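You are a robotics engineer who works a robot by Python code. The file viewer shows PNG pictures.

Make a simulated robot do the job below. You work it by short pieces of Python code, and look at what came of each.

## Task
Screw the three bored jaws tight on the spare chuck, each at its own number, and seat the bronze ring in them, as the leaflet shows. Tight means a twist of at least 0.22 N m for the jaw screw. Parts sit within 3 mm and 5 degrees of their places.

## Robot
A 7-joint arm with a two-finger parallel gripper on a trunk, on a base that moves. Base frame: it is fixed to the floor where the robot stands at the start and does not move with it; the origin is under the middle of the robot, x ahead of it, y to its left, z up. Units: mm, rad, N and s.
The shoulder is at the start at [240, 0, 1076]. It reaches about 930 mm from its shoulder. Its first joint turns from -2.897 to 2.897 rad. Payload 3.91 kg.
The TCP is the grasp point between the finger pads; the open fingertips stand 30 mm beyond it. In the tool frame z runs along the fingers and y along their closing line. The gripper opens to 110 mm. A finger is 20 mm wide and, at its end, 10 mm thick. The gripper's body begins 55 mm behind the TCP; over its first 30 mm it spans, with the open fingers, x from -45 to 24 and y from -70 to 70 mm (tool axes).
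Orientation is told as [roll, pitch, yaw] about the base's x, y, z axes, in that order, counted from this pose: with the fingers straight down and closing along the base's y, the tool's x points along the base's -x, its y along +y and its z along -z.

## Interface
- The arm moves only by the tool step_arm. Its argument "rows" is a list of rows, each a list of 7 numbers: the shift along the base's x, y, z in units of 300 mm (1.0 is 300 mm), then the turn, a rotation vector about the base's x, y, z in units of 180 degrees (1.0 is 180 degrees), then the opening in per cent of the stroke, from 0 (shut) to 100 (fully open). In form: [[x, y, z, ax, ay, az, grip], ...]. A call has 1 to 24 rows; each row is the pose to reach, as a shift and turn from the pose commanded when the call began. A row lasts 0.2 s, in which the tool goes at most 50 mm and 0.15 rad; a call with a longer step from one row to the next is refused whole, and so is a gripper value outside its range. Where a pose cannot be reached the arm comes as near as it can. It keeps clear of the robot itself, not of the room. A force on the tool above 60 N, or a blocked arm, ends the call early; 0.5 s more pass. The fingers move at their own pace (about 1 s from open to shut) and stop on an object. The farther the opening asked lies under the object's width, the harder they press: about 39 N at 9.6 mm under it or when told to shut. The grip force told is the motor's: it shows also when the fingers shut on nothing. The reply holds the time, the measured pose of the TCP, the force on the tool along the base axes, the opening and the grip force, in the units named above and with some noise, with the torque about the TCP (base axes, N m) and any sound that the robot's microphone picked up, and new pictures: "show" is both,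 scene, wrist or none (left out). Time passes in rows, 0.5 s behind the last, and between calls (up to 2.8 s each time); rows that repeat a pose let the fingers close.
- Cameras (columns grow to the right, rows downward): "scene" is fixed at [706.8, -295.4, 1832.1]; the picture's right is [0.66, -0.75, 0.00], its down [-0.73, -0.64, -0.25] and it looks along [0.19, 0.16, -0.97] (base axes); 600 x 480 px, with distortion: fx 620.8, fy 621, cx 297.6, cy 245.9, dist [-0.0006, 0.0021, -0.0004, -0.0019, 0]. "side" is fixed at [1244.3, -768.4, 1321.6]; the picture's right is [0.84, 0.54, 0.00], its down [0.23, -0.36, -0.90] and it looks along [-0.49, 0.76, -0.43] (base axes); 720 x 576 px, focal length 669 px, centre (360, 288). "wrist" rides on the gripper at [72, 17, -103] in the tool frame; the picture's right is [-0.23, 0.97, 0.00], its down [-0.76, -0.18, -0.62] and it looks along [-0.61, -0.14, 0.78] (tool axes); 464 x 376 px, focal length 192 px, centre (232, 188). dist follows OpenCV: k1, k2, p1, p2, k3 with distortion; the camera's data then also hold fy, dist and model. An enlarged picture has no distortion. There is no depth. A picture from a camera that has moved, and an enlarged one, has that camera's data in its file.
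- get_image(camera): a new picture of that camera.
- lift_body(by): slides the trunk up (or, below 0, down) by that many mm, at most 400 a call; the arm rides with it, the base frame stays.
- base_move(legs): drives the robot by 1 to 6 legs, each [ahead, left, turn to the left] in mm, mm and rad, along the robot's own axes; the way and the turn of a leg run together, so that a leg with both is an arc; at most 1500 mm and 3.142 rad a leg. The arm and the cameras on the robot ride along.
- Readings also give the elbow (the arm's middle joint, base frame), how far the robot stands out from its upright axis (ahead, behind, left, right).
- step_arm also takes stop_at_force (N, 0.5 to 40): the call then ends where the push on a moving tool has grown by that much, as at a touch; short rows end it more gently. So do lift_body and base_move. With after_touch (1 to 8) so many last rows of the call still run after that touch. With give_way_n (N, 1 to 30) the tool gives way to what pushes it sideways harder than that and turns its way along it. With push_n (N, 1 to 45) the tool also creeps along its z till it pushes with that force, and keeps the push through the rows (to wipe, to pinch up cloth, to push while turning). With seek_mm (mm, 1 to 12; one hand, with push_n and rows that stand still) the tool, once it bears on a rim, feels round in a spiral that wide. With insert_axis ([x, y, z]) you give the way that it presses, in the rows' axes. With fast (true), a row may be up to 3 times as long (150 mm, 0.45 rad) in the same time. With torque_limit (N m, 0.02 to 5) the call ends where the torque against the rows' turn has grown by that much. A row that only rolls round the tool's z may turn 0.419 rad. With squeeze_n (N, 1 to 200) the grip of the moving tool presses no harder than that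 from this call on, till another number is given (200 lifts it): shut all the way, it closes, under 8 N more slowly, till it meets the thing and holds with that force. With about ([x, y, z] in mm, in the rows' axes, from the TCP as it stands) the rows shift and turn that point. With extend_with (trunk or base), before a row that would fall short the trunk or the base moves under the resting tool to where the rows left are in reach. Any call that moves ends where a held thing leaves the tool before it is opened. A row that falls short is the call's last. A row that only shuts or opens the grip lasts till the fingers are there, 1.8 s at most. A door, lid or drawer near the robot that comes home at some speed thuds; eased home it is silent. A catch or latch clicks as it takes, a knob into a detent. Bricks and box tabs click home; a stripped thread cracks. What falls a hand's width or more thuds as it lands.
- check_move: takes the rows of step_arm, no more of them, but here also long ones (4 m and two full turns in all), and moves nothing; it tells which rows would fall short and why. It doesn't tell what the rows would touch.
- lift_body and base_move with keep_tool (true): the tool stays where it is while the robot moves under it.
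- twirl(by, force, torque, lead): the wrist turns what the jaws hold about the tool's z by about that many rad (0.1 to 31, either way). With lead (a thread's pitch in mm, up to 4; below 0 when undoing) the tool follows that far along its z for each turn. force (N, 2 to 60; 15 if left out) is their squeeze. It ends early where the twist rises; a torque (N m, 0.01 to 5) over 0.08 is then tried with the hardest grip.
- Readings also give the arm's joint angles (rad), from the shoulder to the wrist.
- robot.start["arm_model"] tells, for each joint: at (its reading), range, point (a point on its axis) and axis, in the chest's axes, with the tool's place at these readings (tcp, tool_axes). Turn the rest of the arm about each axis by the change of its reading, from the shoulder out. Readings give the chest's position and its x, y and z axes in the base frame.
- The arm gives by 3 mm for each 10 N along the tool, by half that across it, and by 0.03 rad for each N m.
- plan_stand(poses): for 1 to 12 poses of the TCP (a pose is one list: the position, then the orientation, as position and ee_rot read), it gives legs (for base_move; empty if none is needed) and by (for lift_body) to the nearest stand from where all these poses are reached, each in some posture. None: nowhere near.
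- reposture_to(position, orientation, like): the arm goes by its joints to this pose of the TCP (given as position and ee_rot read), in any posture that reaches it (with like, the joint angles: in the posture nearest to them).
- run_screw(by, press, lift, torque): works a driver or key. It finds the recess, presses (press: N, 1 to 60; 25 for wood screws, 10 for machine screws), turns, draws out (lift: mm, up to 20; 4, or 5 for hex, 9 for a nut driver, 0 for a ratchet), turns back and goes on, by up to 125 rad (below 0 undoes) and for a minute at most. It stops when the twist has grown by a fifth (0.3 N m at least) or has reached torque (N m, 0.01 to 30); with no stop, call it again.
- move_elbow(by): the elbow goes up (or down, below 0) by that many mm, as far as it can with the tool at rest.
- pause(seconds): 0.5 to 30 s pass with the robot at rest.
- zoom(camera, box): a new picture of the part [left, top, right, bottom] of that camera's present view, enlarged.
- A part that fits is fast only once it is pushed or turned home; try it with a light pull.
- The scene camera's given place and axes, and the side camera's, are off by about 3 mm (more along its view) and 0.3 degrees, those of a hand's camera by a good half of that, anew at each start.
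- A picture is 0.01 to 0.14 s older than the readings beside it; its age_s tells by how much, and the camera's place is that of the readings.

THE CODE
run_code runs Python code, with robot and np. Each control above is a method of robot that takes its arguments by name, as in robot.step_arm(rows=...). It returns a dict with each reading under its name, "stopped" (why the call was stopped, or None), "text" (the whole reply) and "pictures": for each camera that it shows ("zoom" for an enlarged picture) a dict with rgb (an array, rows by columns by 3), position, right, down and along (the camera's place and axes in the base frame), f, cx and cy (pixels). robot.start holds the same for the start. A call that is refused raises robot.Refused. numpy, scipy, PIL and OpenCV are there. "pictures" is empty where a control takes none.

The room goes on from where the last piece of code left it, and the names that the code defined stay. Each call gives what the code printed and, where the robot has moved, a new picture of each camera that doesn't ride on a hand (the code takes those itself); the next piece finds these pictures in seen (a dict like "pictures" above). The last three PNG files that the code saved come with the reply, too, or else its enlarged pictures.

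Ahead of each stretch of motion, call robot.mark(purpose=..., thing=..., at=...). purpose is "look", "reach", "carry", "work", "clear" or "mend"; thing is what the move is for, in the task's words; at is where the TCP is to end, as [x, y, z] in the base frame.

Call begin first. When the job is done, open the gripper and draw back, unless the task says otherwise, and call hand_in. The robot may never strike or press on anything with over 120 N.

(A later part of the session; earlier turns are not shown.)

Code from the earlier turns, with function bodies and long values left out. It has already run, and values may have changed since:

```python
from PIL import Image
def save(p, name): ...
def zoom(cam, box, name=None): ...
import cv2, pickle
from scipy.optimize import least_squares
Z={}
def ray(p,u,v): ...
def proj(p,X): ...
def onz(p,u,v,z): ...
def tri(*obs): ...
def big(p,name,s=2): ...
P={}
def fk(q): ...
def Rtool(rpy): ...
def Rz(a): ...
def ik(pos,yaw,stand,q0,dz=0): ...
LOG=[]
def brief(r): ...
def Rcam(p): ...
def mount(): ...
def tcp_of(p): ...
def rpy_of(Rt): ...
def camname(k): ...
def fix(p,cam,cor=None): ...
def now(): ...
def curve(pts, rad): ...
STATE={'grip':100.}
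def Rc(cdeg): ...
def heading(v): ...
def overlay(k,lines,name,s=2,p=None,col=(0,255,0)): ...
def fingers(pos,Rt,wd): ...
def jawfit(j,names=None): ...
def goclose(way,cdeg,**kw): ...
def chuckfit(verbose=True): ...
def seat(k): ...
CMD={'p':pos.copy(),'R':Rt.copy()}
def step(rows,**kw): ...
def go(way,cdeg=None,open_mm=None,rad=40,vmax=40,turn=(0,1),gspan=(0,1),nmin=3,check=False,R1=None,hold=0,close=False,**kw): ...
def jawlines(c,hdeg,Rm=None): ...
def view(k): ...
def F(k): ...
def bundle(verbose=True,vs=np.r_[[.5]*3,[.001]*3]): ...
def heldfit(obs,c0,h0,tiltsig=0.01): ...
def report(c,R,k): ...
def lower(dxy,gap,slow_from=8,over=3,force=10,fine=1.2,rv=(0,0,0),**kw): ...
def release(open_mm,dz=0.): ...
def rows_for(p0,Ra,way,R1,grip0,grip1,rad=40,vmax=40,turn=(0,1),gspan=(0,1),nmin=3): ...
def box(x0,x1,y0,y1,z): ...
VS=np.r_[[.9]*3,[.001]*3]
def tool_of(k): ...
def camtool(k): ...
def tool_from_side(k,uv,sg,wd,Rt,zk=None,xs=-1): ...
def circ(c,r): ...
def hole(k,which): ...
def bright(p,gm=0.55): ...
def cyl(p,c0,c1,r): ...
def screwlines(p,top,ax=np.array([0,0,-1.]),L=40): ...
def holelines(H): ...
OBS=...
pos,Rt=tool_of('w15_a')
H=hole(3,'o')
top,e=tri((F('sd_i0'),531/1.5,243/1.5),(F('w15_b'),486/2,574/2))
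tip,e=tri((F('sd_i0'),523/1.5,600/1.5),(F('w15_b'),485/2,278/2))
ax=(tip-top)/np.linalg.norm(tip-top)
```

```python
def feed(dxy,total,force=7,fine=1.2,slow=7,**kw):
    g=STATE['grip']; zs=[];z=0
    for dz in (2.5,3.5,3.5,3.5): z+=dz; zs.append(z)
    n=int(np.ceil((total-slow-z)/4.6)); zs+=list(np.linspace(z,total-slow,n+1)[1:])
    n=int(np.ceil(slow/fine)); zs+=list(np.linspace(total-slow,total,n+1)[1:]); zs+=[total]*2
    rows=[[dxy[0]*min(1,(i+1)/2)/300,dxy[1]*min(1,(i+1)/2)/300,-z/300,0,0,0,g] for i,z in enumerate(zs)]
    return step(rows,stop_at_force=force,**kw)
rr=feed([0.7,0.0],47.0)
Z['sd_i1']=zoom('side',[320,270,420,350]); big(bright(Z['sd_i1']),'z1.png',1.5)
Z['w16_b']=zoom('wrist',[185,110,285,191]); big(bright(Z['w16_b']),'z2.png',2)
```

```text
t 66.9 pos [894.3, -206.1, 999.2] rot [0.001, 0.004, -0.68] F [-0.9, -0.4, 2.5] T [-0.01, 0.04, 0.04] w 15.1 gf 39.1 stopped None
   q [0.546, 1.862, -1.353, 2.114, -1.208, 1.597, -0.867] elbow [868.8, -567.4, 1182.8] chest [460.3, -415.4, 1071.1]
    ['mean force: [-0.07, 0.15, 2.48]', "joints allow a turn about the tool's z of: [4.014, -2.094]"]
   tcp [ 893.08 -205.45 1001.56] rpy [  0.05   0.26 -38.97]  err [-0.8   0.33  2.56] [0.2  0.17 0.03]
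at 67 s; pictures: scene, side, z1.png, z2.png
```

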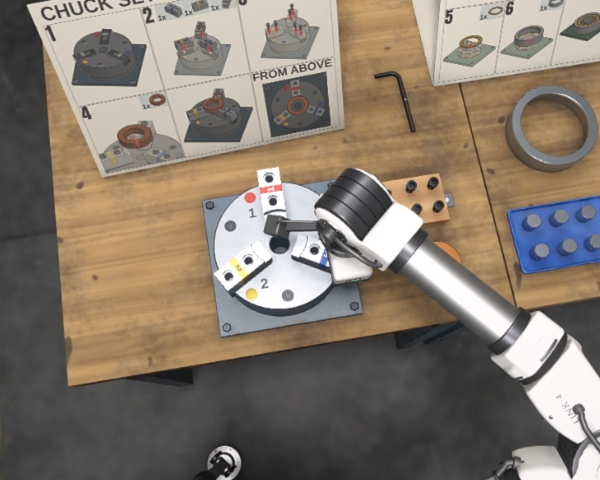

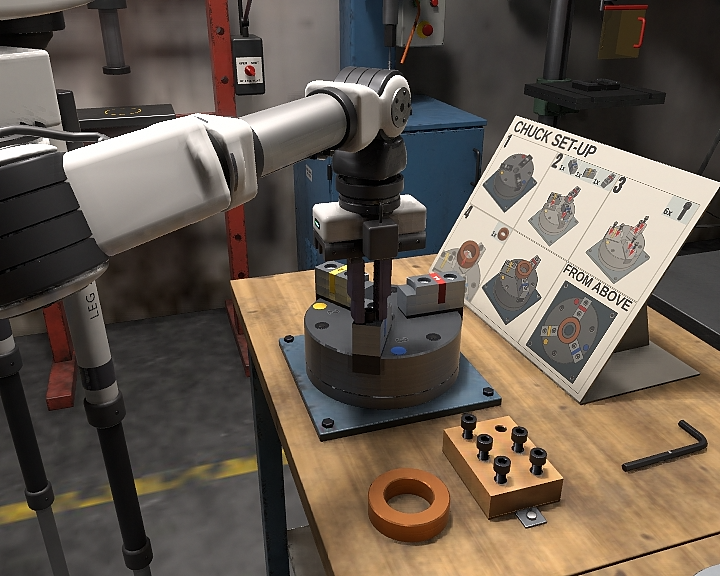

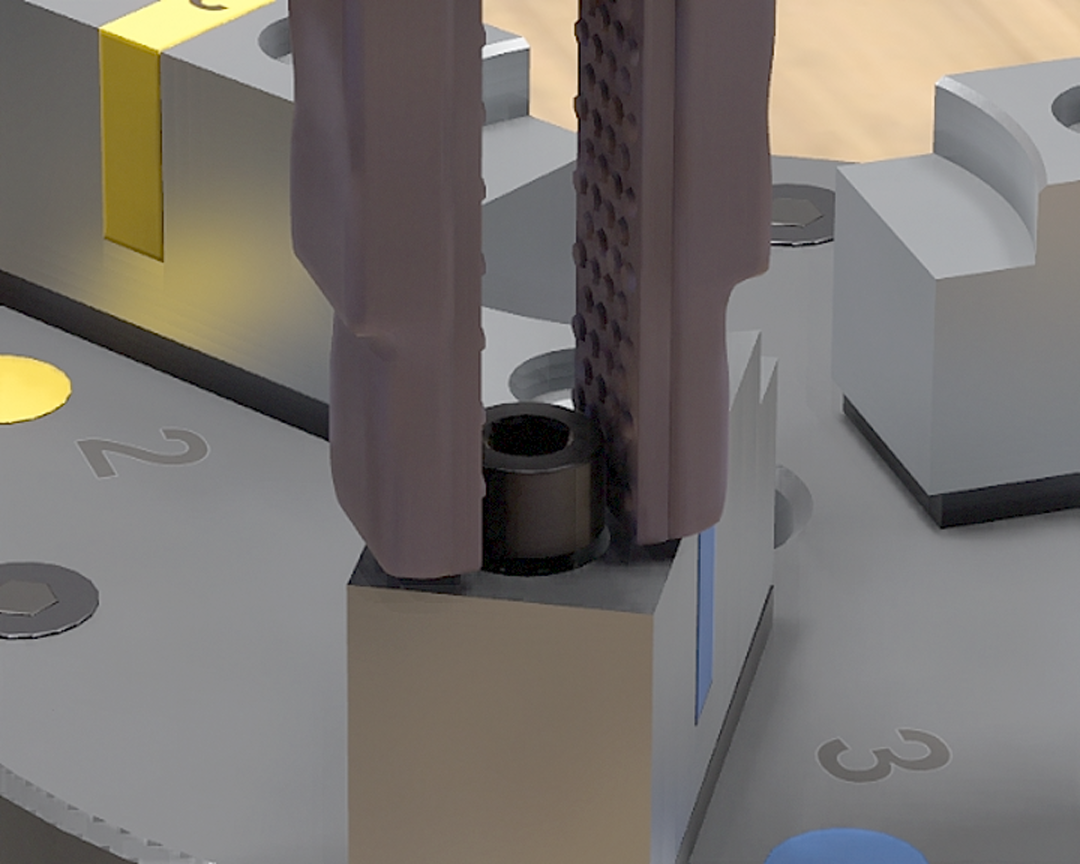

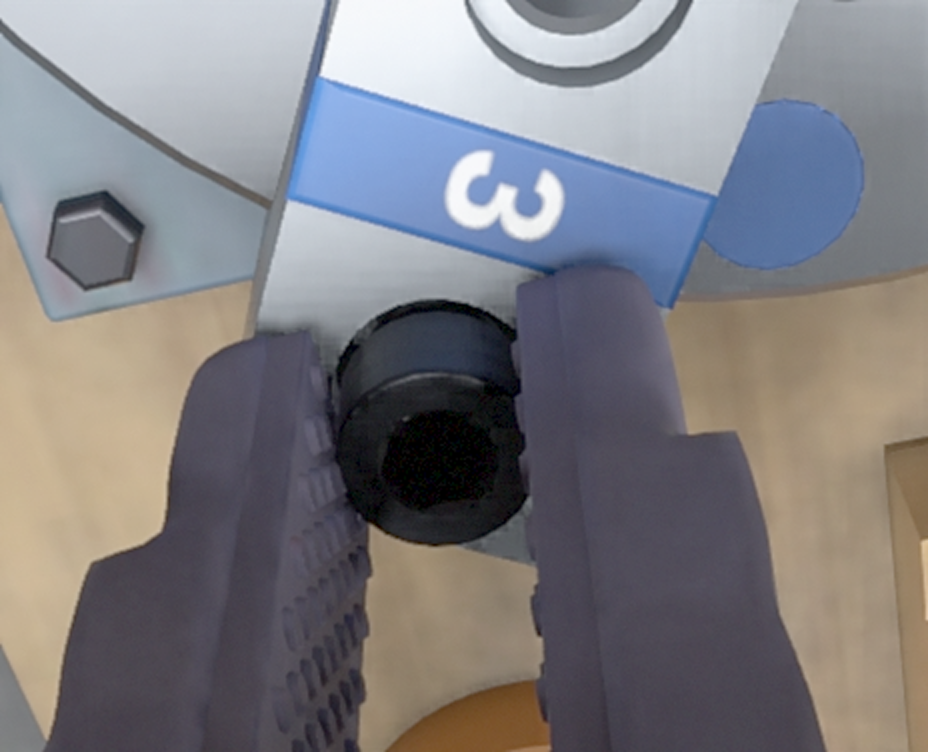

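```python
def onaxis(p,u,v,xy,offs=np.zeros(3)):
    # height at which the vertical through xy+offs is seen at row v, and the sideways miss
    s=least_squares(lambda z:proj(p,np.r_[np.array(xy[:2])+offs[:2],z[0]])[1]-v,[970.]); z=s.x[0]
    X=np.r_[np.array(xy[:2])+offs[:2],z]; du=u-proj(p,X)[0]
    return round(z,2),round(du*np.linalg.norm(X-p['position'])/p['f'],2)
JT=P['p3_hb'][2]; print('jaw top',JT)
pos,Rt=now()
print('head top',onaxis(F('sd_i1'),531/1.5,436/1.5,H))
print('finger',onaxis(F('sd_i1'),638/1.5,544/1.5,H,Rt@[-10,8.15,0]))
print('finger L',onaxis(F('sd_i1'),480/1.5,571/1.5,H,Rt@[-10,-8.15,0]))
print('finger check at s0',onaxis(F('sd_s0b'),424,340,P['s0'],Rt@[-10,8.15,0]))
```

```text
jaw top 968.6618307215291
head top (np.float64(980.26), np.float64(0.5))
finger (np.float64(971.32), np.float64(0.59))
finger L (np.float64(970.95), np.float64(-0.22))
finger check at s0 (np.float64(884.62), np.float64(0.58))
at 67 s; pictures: none, as the robot has not moved
```

```python
def twirl(**kw):
    rr=robot.twirl(**kw); LOG.append(rr); brief(rr)
    print('   ',[l for l in rr['text'].split('\n') if not l.split(':')[0] in ('clock','position','ee_rot','force','wrist_torque','gripper_width','grip_force','joint angles','elbow','trunk travel left (down, up)','robot x, y, heading','stands out','chest position','chest axes')])
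    STATE['grip']=rr['gripper_width']/1.1
    return rr
robot.mark(purpose='work',thing='jaw screw',at=[float(H[0]),float(H[1]),1000])
rr=twirl(by=6.3,force=20,torque=0.32,lead=0.1)
Z['sd_i2']=zoom('side',[320,270,420,350]); big(bright(Z['sd_i2']),'z1.png',1.5)
Z['w17_b']=zoom('wrist',[185,110,285,191]); big(bright(Z['w17_b']),'z2.png',2)
```

```text
t 84.1 pos [892.6, -206.2, 999.1] rot [-0.007, 0.004, 2.433] F [0.0, -0.6, 1.1] T [0.04, 0.02, -0.04] w 25.9 gf 0.1 stopped None
   q [0.593, 2.161, -1.504, 2.119, -1.033, 1.323, 2.178] elbow [824.4, -553.9, 1273.8] chest [460.4, -415.3, 1071.1]
    ['mean force: [0.36, -0.69, -0.82]', 'fingers rolled: 6.301', 'strokes: 3']
at 84 s; pictures: scene, side, z1.png, z2.png
```

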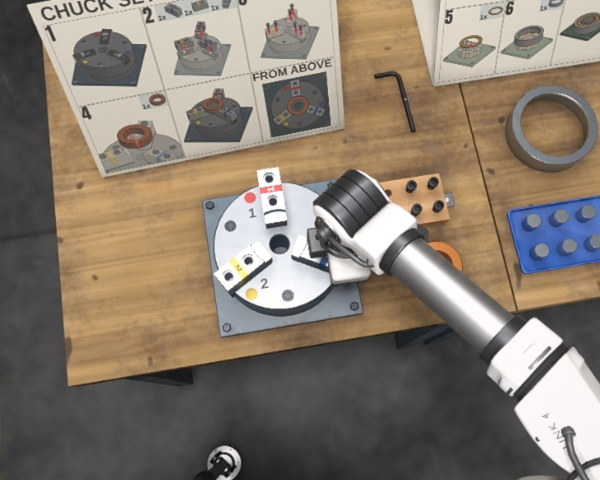

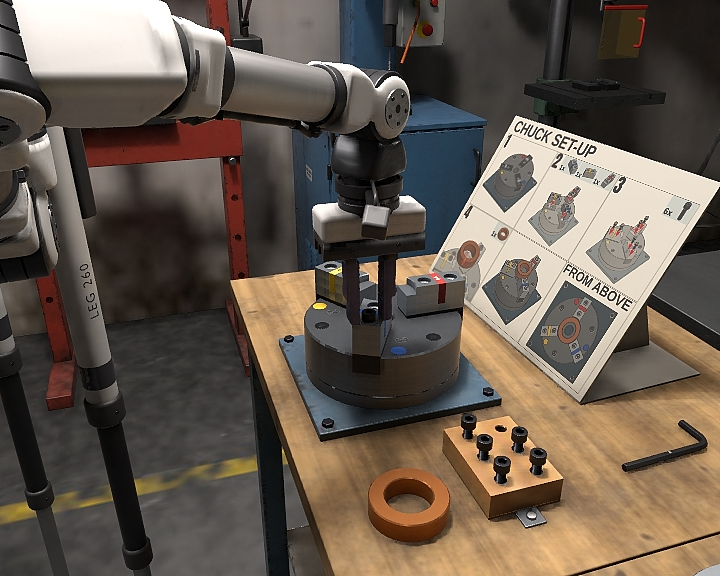

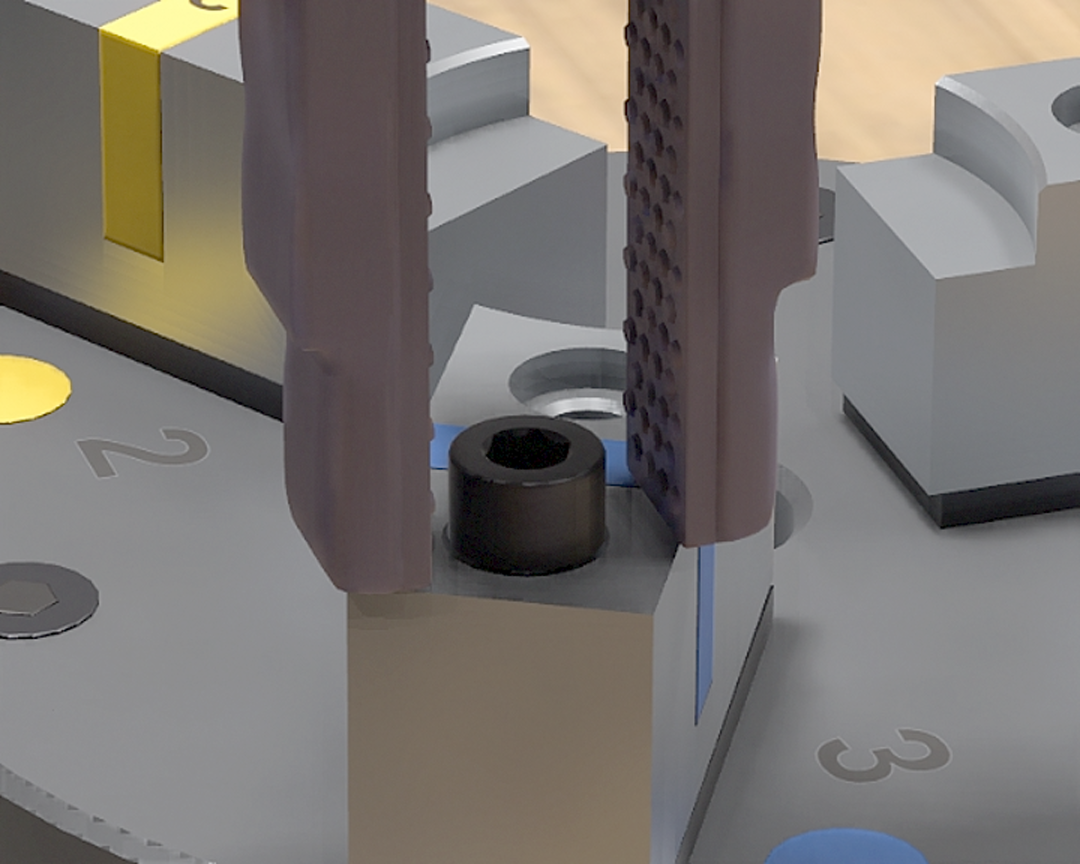

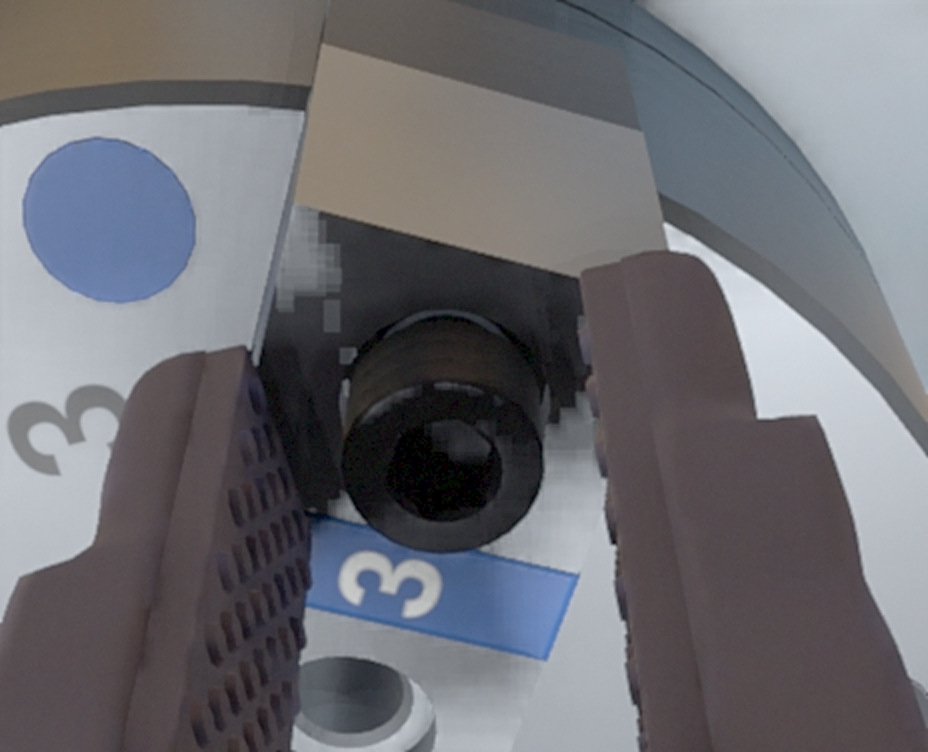

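```python
pos,Rt=now()
print('head top',onaxis(F('sd_i2'),527/1.5,449/1.5,H))
print('finger R',onaxis(F('sd_i2'),684/1.5,547/1.5,H,Rt@[10,-13.5,0]),'L',onaxis(F('sd_i2'),429/1.5,591/1.5,H,Rt@[10,13.5,0]))
rr=twirl(by=22,force=20,torque=0.32,lead=0.1)
print(rr['text'])
Z['sd_i3']=zoom('side',[320,270,420,350]); big(bright(Z['sd_i3']),'z1.png',1.5)
Z['w18_b']=zoom('wrist',[185,110,285,191]); big(bright(Z['w18_b']),'z2.png',2)
```

```text
head top (np.float64(978.75), np.float64(0.1))
finger R (np.float64(970.31), np.float64(0.44)) L (np.float64(969.4), np.float64(0.02))
t 148.8 pos [893.1, -205.8, 998.2] rot [-0.004, 0.008, 2.073] F [0.4, -0.2, 0.2] T [-0.02, 0.02, -0.04] w 25.9 gf 0.1 stopped None
   q [0.586, 2.161, -1.508, 2.117, -1.033, 1.33, 2.541] elbow [826.4, -554.0, 1272.4] chest [460.4, -415.3, 1070.9]
    ['mean force: [0.05, -0.17, 0.07]', 'fingers rolled: 19.199', 'strokes: 7']
clock: 148.8
position: [893.1, -205.8, 998.2]
ee_rot: [-0.004, 0.008, 2.073]
force: [0.4, -0.2, 0.2]
mean force: [0.05, -0.17, 0.07]
wrist_torque: [-0.02, 0.02, -0.04]
gripper_width: 25.9
grip_force: 0.1
joint angles: [0.586, 2.161, -1.508, 2.117, -1.033, 1.33, 2.541]
elbow: [826.4, -554.0, 1272.4]
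trunk travel left (down, up): [-587.0, 96.0]
robot x, y, heading: [320.0, -412.5, -0.006]
stands out: [631.0, 340.0, 340.0, 340.0]
chest position: [460.4, -415.3, 1070.9]
chest axes: [[1.0, -0.0095, 0.0], [0.0095, 1.0, 0.0], [0.0, 0.0, 1.0]]
fingers rolled: 19.199
strokes: 7
at 149 s; pictures: scene, side, z1.png, z2.png
```

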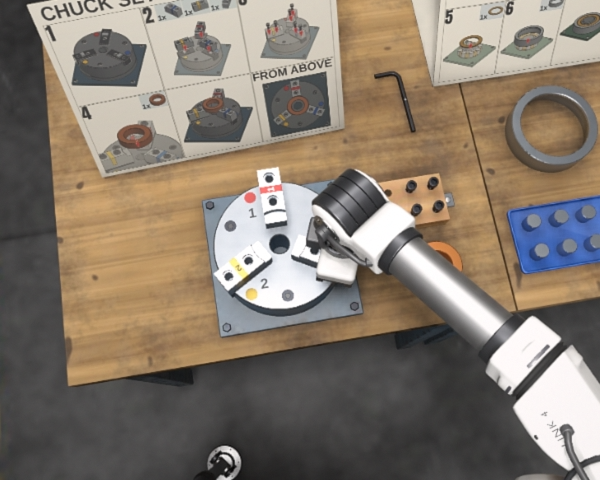

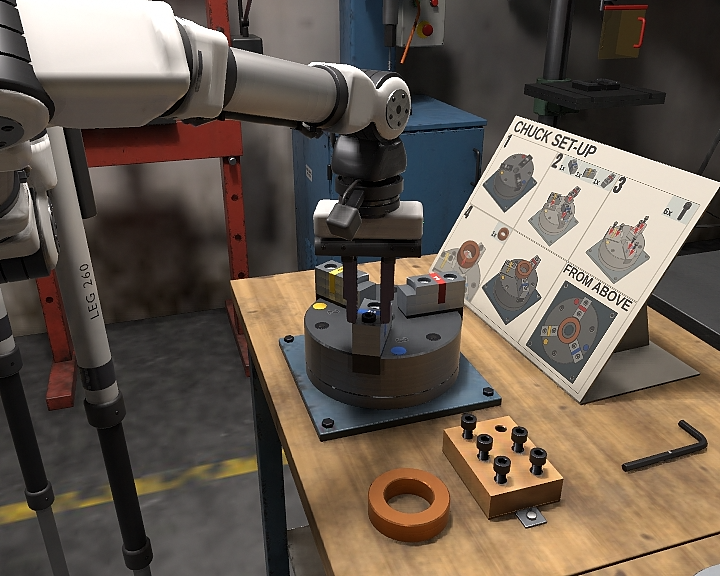

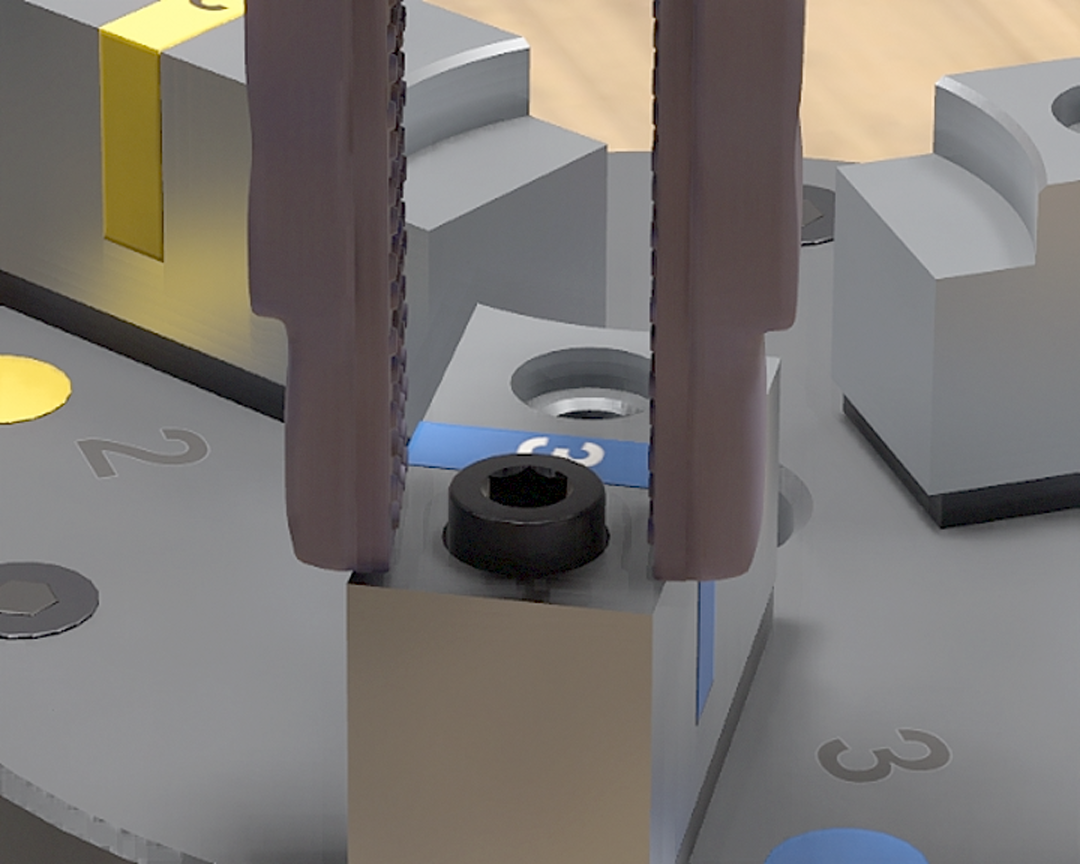

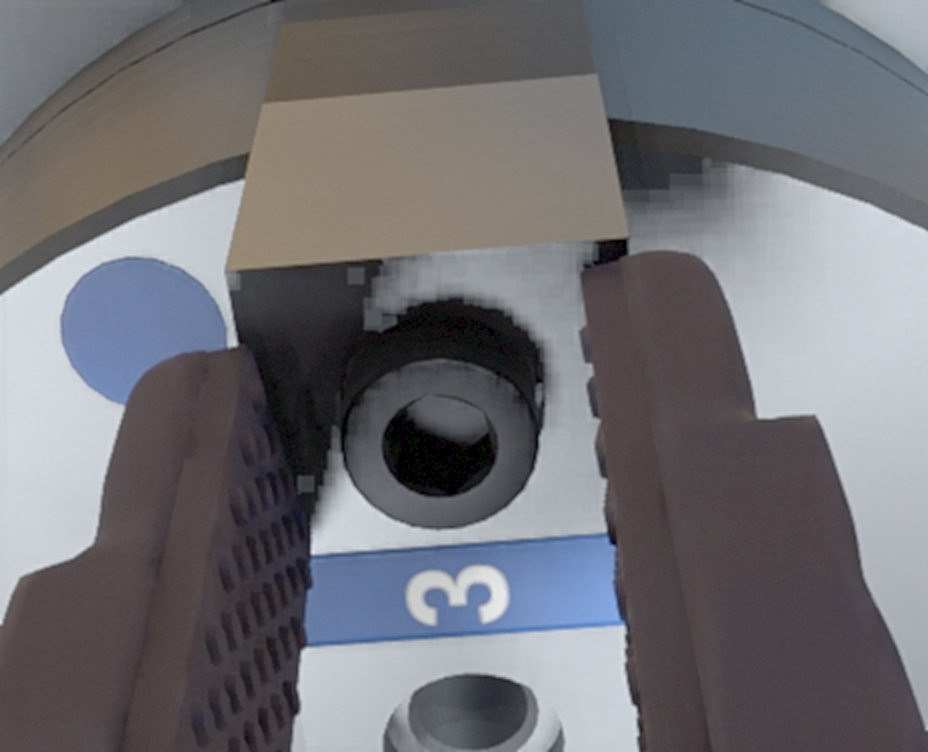

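```python
pos,Rt=now()
print('head top',onaxis(F('sd_i3'),527/1.5,488/1.5,H))
print('finger R',onaxis(F('sd_i3'),657/1.5,578/1.5,H,Rt@[10,-13.5,0]),'L',onaxis(F('sd_i3'),388/1.5,570/1.5,H,Rt@[10,13.5,0]))
rr=twirl(by=2.5,force=39,torque=0.32,lead=0.1)
print(rr['text'])
Z['sd_i4']=zoom('side',[320,270,420,350]); big(bright(Z['sd_i4']),'z1.png',1.5)
Z['w19_b']=zoom('wrist',[185,110,285,191]); big(bright(Z['w19_b']),'z2.png',2)
```

```text
head top (np.float64(974.21), np.float64(0.12))
finger R (np.float64(969.49), np.float64(0.54)) L (np.float64(969.47), np.float64(-0.1))
t 169.8 pos [892.3, -206.1, 997.8] rot [-0.001, 0.007, 2.723] F [-0.8, 0.7, 0.2] T [-0.01, 0.01, 0.01] w 22.2 gf 0.1 stopped None
   q [0.581, 2.075, -1.463, 2.121, -1.087, 1.401, 1.934] elbow [839.6, -563.7, 1247.8] chest [460.4, -415.3, 1070.9]
    ['mean force: [0.31, 0.15, 0.37]', 'fingers rolled: 2.496', 'strokes: 3']
clock: 169.8
position: [892.3, -206.1, 997.8]
ee_rot: [-0.001, 0.007, 2.723]
force: [-0.8, 0.7, 0.2]
mean force: [0.31, 0.15, 0.37]
wrist_torque: [-0.01, 0.01, 0.01]
gripper_width: 22.2
grip_force: 0.1
joint angles: [0.581, 2.075, -1.463, 2.121, -1.087, 1.401, 1.934]
elbow: [839.6, -563.7, 1247.8]
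trunk travel left (down, up): [-586.0, 96.0]
robot x, y, heading: [320.0, -412.5, -0.006]
stands out: [656.0, 340.0, 340.0, 340.0]
chest position: [460.4, -415.3, 1070.9]
chest axes: [[1.0, -0.0095, 0.0], [0.0095, 1.0, 0.0], [0.0, 0.0, 1.0]]
fingers rolled: 2.496
strokes: 3
at 170 s; pictures: scene, side, z1.png, z2.png
```

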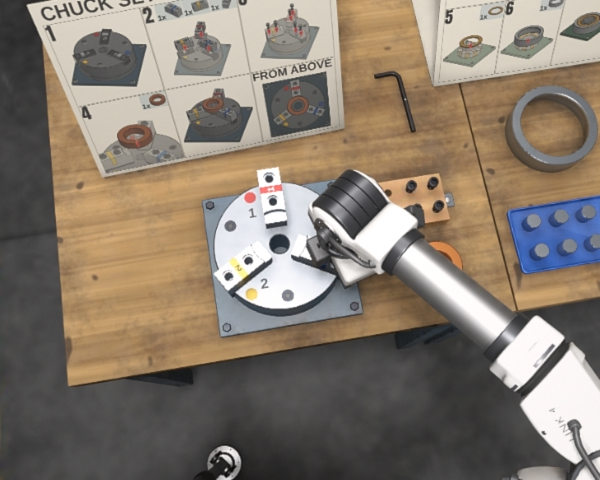

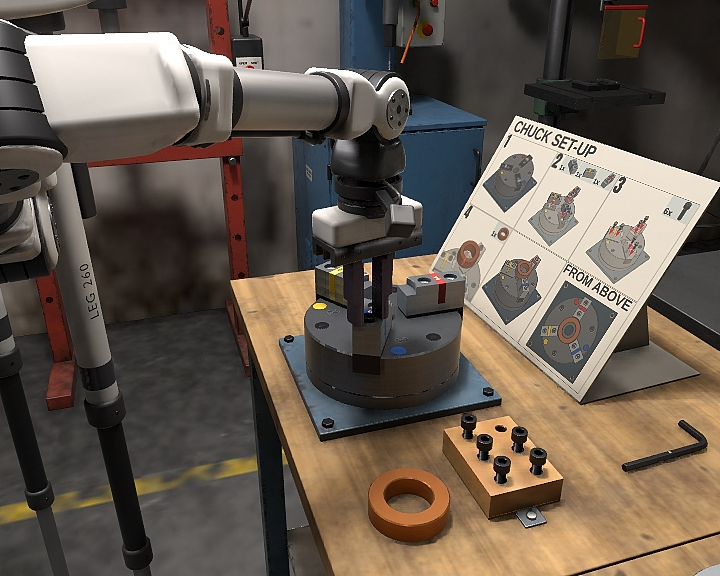

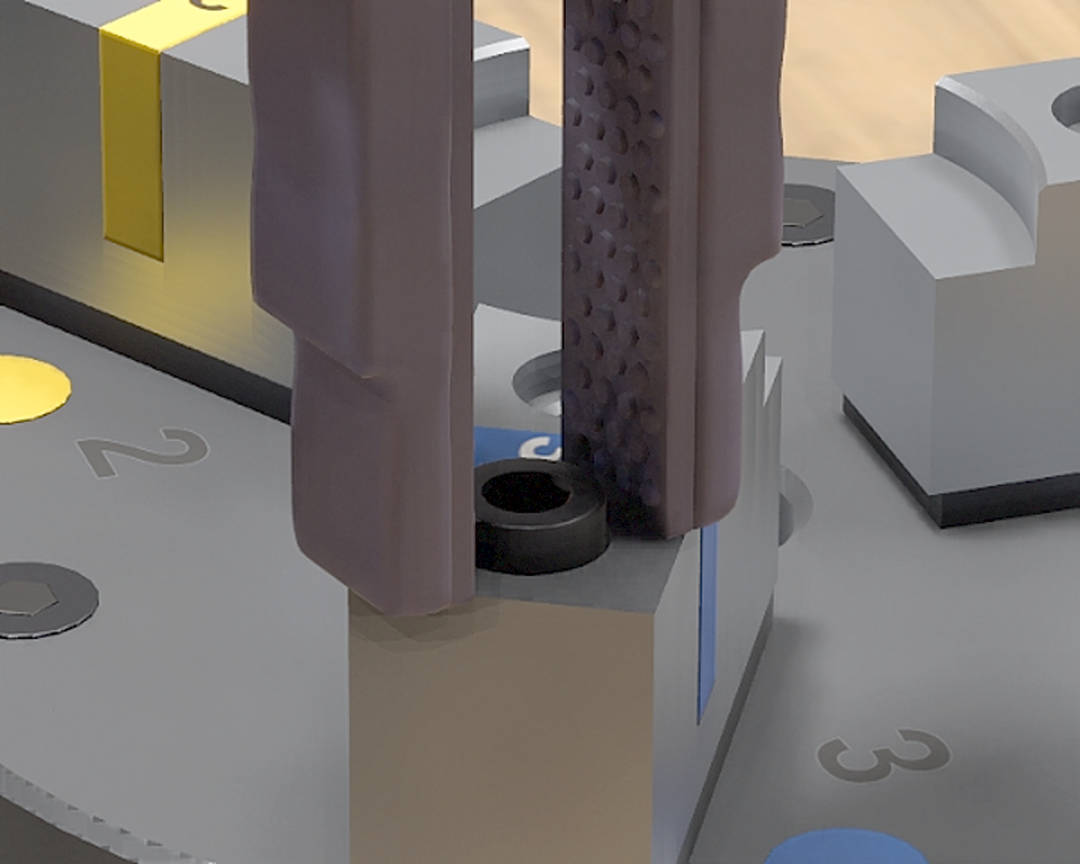

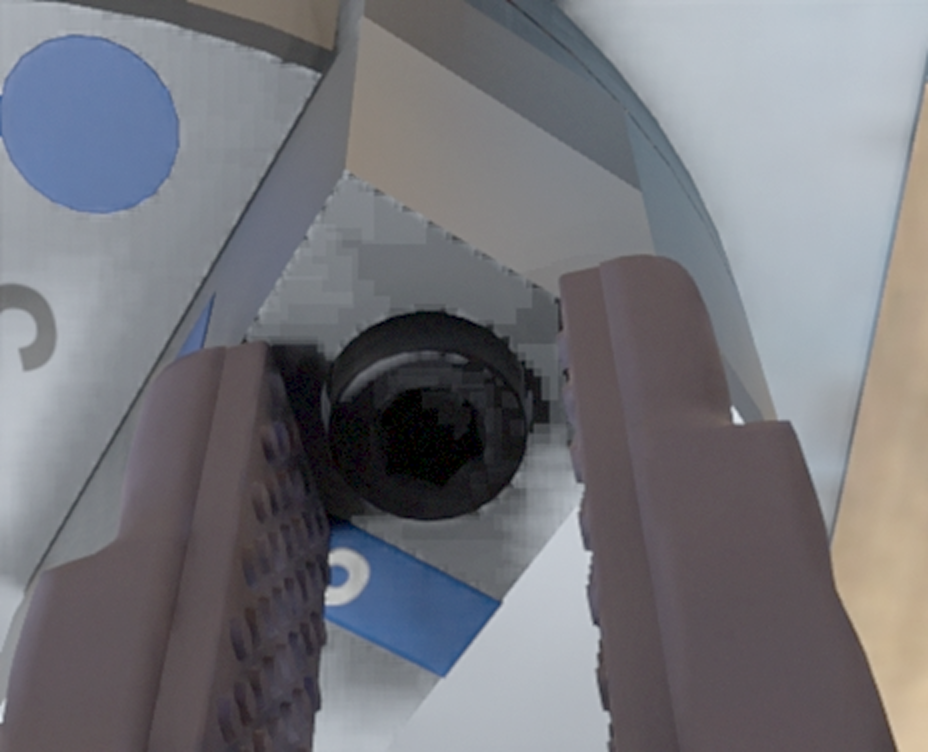

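```python
pos,Rt=now()
print('head top',onaxis(F('sd_i4'),527/1.5,492/1.5,H))
print('finger R',onaxis(F('sd_i4'),668/1.5,538/1.5,H,Rt@[10,-11.7,0]),'L',onaxis(F('sd_i4'),474/1.5,597/1.5,H,Rt@[10,11.7,0]))
CMD['p']=np.array([H[0],H[1],998.6]);CMD['R']=Rt.copy()
rr=step([[0,0,0,0,0,0,0.]],squeeze_n=200)
rr=step([[0,0,0,0,0,-0.04*i/np.pi,0.] for i in range(1,16)],torque_limit=0.3)
Z['sd_i5']=zoom('side',[320,270,420,350]); big(bright(Z['sd_i5']),'z1.png',1.5)
Z['w20_b']=zoom('wrist',[185,110,285,191]); big(bright(Z['w20_b']),'z2.png',2)
```

```text
head top (np.float64(973.74), np.float64(0.12))
finger R (np.float64(969.37), np.float64(-0.55)) L (np.float64(969.41), np.float64(-1.13))
t 170.6 pos [894.4, -205.7, 998.5] rot [-0.001, 0.007, 2.723] F [2.2, 1.4, -0.1] T [0.0, -0.01, -0.01] w 13.2 gf 38.9 stopped None
   q [0.579, 2.075, -1.464, 2.117, -1.089, 1.401, 1.934] elbow [839.6, -561.6, 1252.4] chest [460.6, -415.2, 1070.8]
    ['mean force: [0.65, 0.07, -0.28]', "joints allow a turn about the tool's z of: [1.047, -5.061]"]
   tcp [ 892.96 -206.2   998.71] rpy [  0.06   0.14 155.95]  err [-0.13 -0.3   0.11] [-0.05  0.03  0.04]
t 173.9 pos [894.5, -205.8, 998.4] rot [-0.001, 0.002, 2.122] F [2.2, 1.3, 1.7] T [0.04, -0.03, 0.03] w 13.2 gf 38.9 stopped None
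   q [0.56, 1.934, -1.396, 2.119, -1.173, 1.525, 2.59] elbow [860.3, -565.8, 1208.5] chest [459.9, -413.6, 1073.7]
    ["joints allow a turn about the tool's z of: [0.524, -5.585]"]
   tcp [ 893.19 -206.08  997.83] rpy [ -0.1   -0.08 121.68]  err [ 0.11 -0.18 -0.77] [0.25 0.04 0.15]
at 174 s; pictures: scene, side, z1.png, z2.png
```

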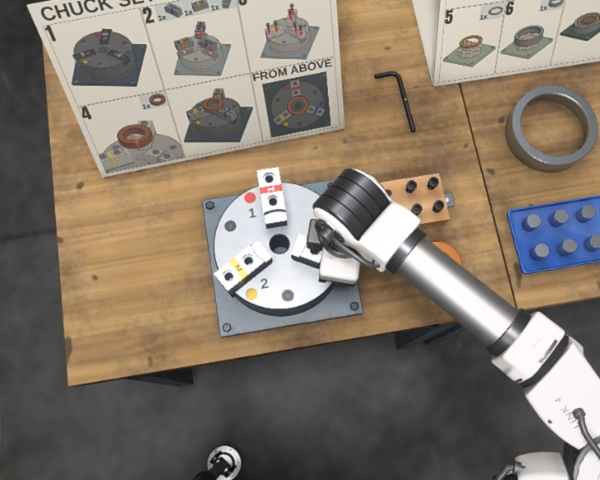

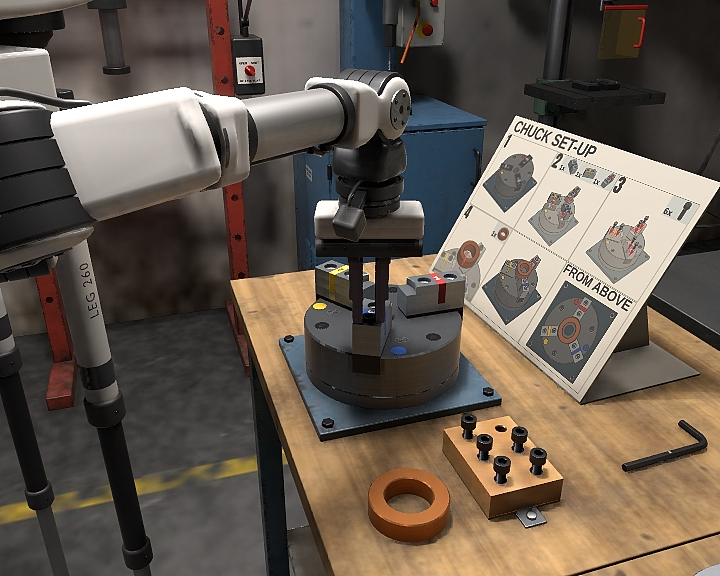

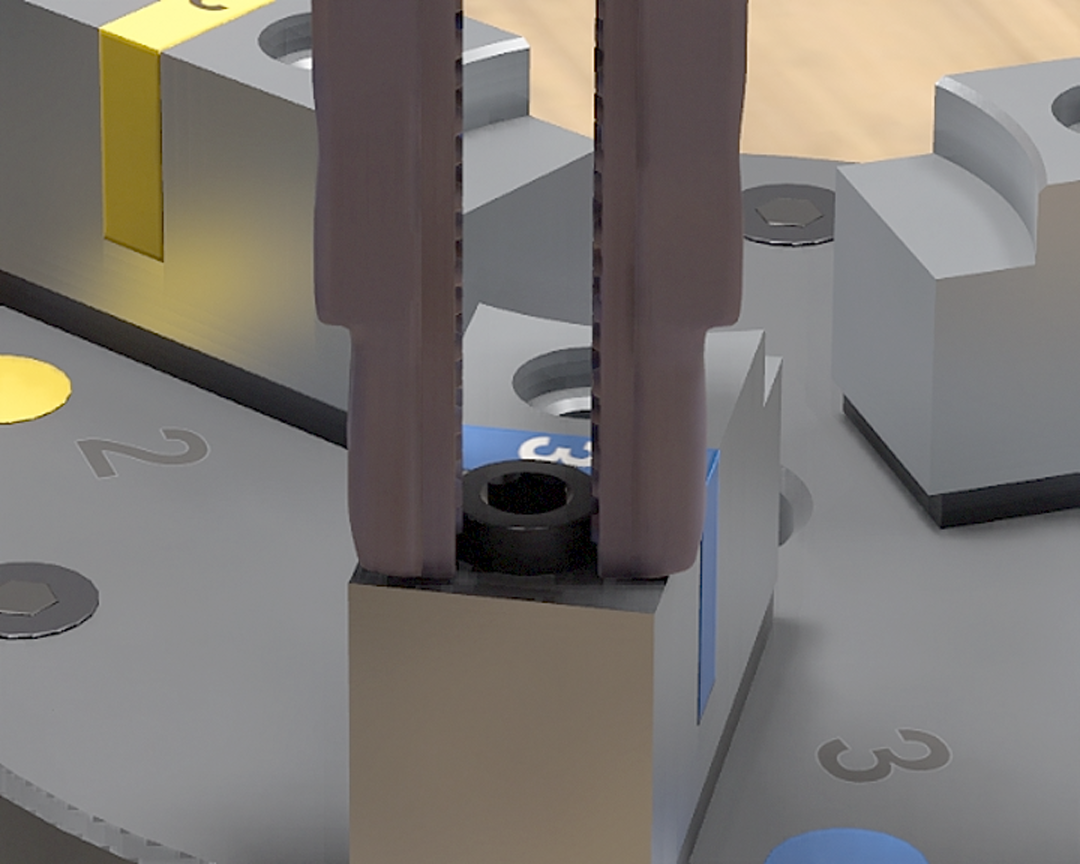

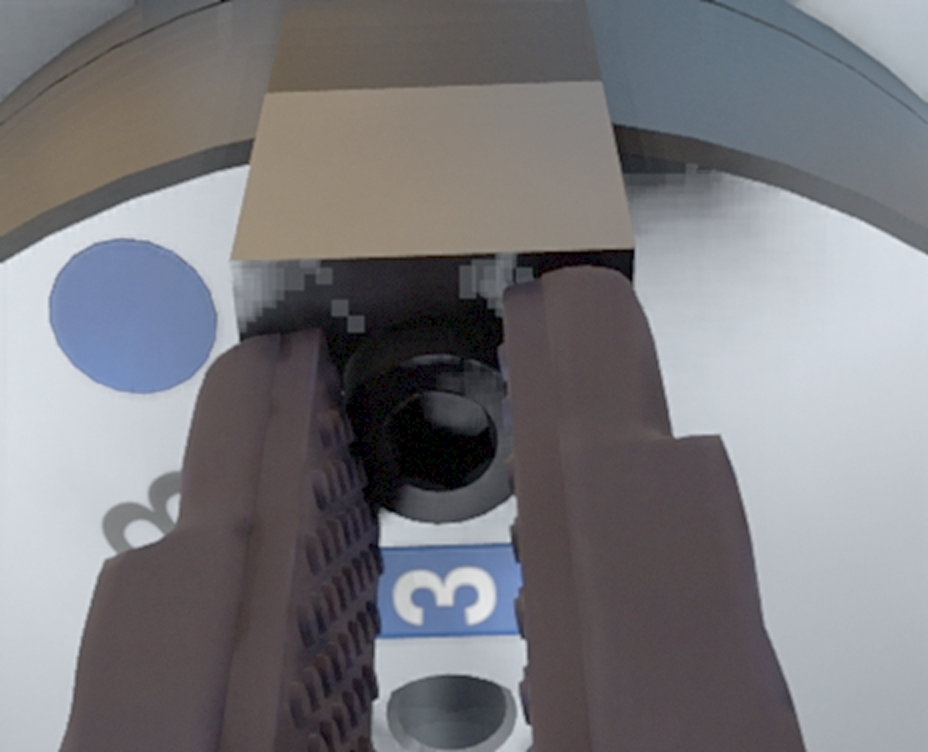

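```python
Z['sd_cb']=zoom('side',[405,262,445,294])
Hi=hole(1,'i')
overlay('sd_cb',[(circ(Hi,8.75),(255,0,0)),(circ(Hi-[0,0,4],8.75)[4:20],(0,255,0)),(circ(Hi-[0,0,5],8.75)[4:20],(0,255,255)),(circ(Hi-[0,0,6],8.75)[4:20],(255,255,0))],'z1.png',s=1.5,p=bright(F('sd_cb')))
Z['sd_i5z']=zoom('side',[350,300,390,332]); big(bright(Z['sd_i5z'],.45),'z2.png',1.5)
def crop(k,b,s=4,gm=.45):
    return cv2.resize(bright(Z[k],gm)['rgb'][b[1]:b[3],b[0]:b[2]],None,fx=s,fy=s,interpolation=cv2.INTER_CUBIC)
Image.fromarray(np.hstack([crop(k,(300,290,410,390),3) for k in('sd_i3','sd_i4','sd_i5')])).save('z3.png')
```

```text
at 174 s; pictures: z1.png, z2.png, z3.png
```

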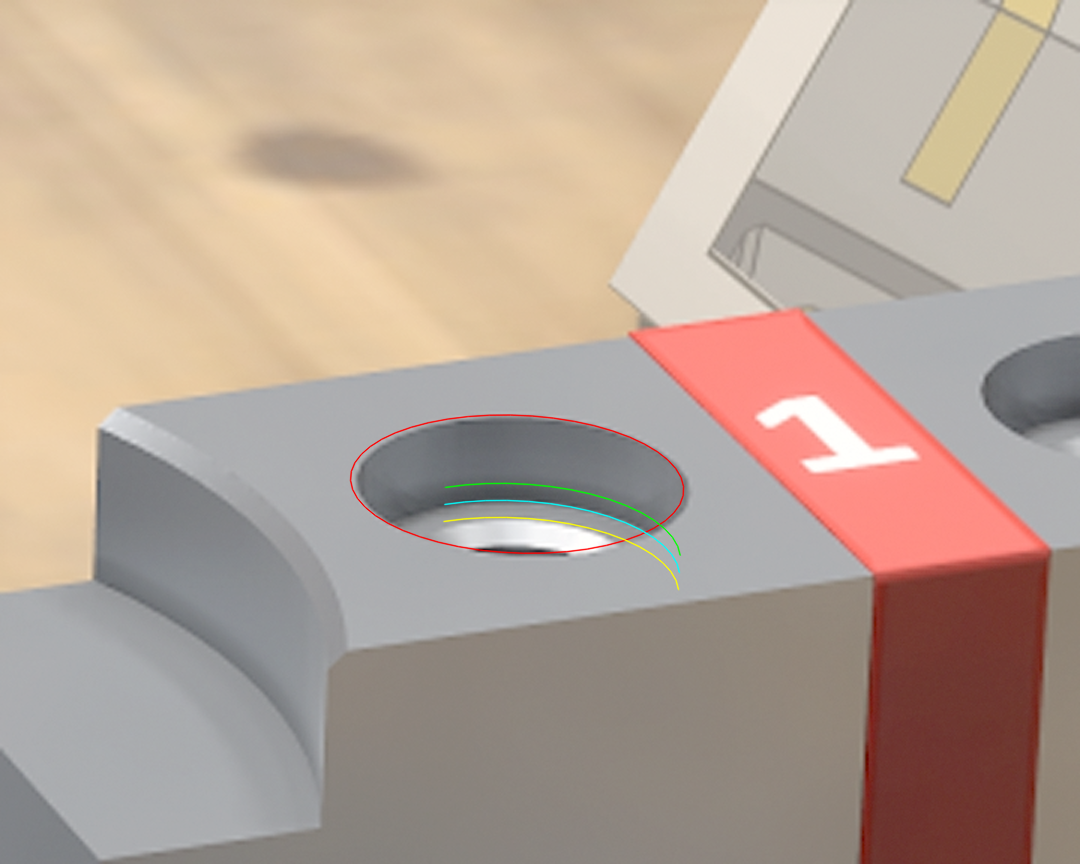

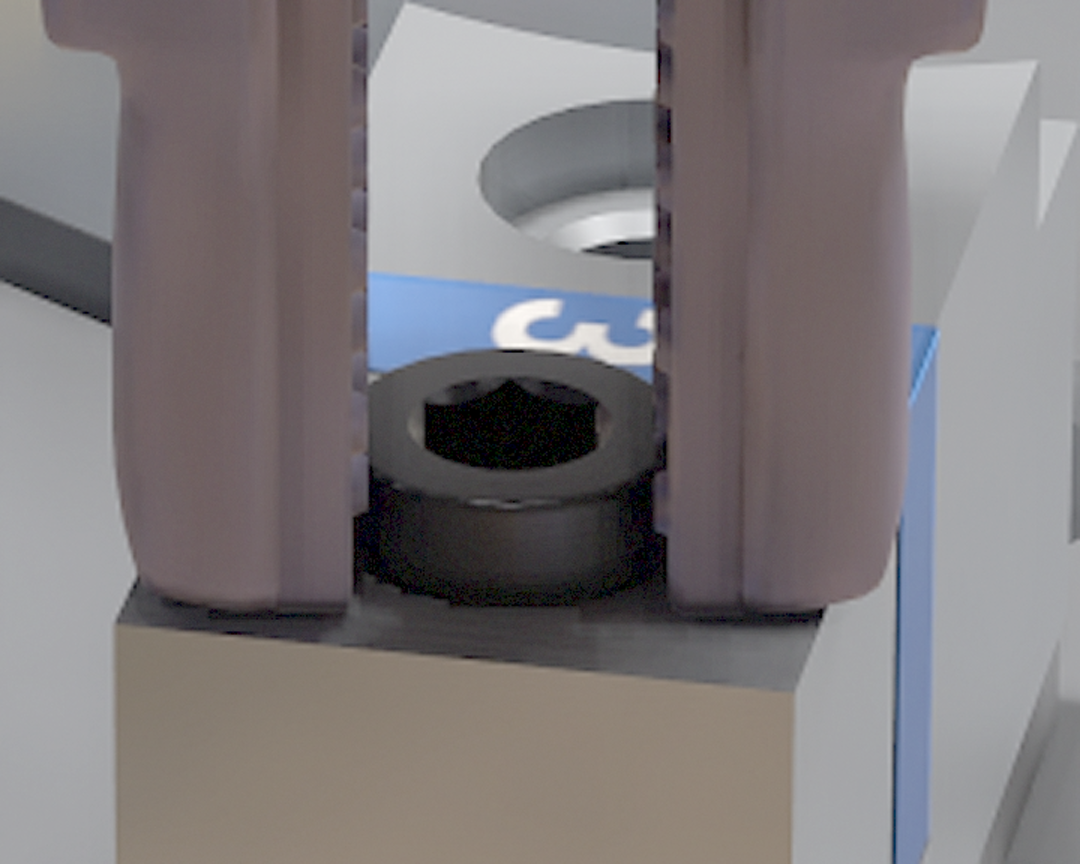

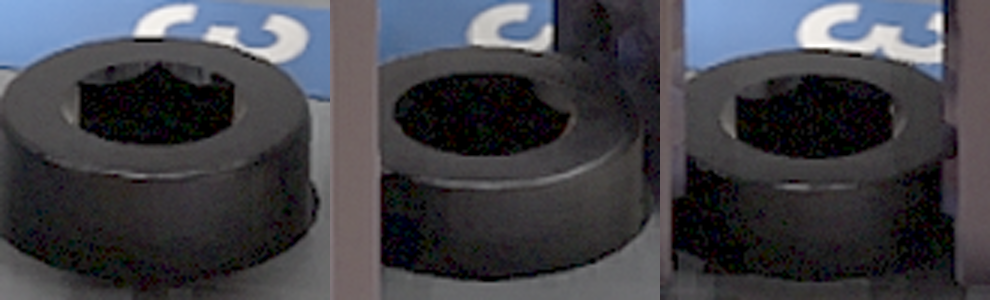

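```python
pos,Rt=now()
print('head top',onaxis(F('sd_i5z'),512/1.5,425/1.5,H))
print('finger R',onaxis(F('sd_i5z'),668/1.5,606/1.5,H,Rt@[10,-7.2,0]),'L',onaxis(F('sd_i5z'),352/1.5,608/1.5,H,Rt@[10,7.2,0]))
rr=twirl(by=3.0,force=39,torque=0.32,lead=0.1)
print(rr['text'])
Z['sd_i6z']=zoom('side',[350,300,390,332]); big(bright(Z['sd_i6z'],.45),'z1.png',1.5)
Z['w21_b']=zoom('wrist',[185,110,285,191]); big(bright(Z['w21_b']),'z2.png',2)
```

```text
head top (np.float64(973.55), np.float64(0.16))
finger R (np.float64(969.42), np.float64(0.24)) L (np.float64(969.2), np.float64(0.05))
t 192.0 pos [893.4, -204.7, 998.0] rot [0.001, -0.012, -1.527] F [0.6, 0.0, 0.2] T [0.01, 0.03, 0.0] w 22.8 gf 0.0 stopped the twist at the wrist rose to the torque asked for
   q [0.483, 1.677, -1.264, 2.112, -1.316, 1.787, 0.045] elbow [890.3, -556.0, 1122.8] chest [459.9, -413.8, 1073.7]
    ['mean force: [0.1, 0.33, 0.11]', 'fingers rolled: 0.349', 'strokes: 2', 'stopped: the twist at the wrist rose to the torque asked for']
clock: 192.0
position: [893.4, -204.7, 998.0]
ee_rot: [0.001, -0.012, -1.527]
force: [0.6, 0.0, 0.2]
mean force: [0.1, 0.33, 0.11]
wrist_torque: [0.01, 0.03, 0.0]
gripper_width: 22.8
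grip_force: 0.0
joint angles: [0.483, 1.677, -1.264, 2.112, -1.316, 1.787, 0.045]
elbow: [890.3, -556.0, 1122.8]
trunk travel left (down, up): [-588.0, 95.0]
robot x, y, heading: [320.0, -412.5, -0.006]
stands out: [648.0, 340.0, 340.0, 340.0]
chest position: [459.9, -413.8, 1073.7]
chest axes: [[1.0, -0.0095, 0.0], [0.0095, 1.0, 0.0], [0.0, 0.0, 1.0]]
fingers rolled: 0.349
strokes: 2
stopped: the twist at the wrist rose to the torque asked for
at 192 s; pictures: scene, side, z1.png, z2.png
```

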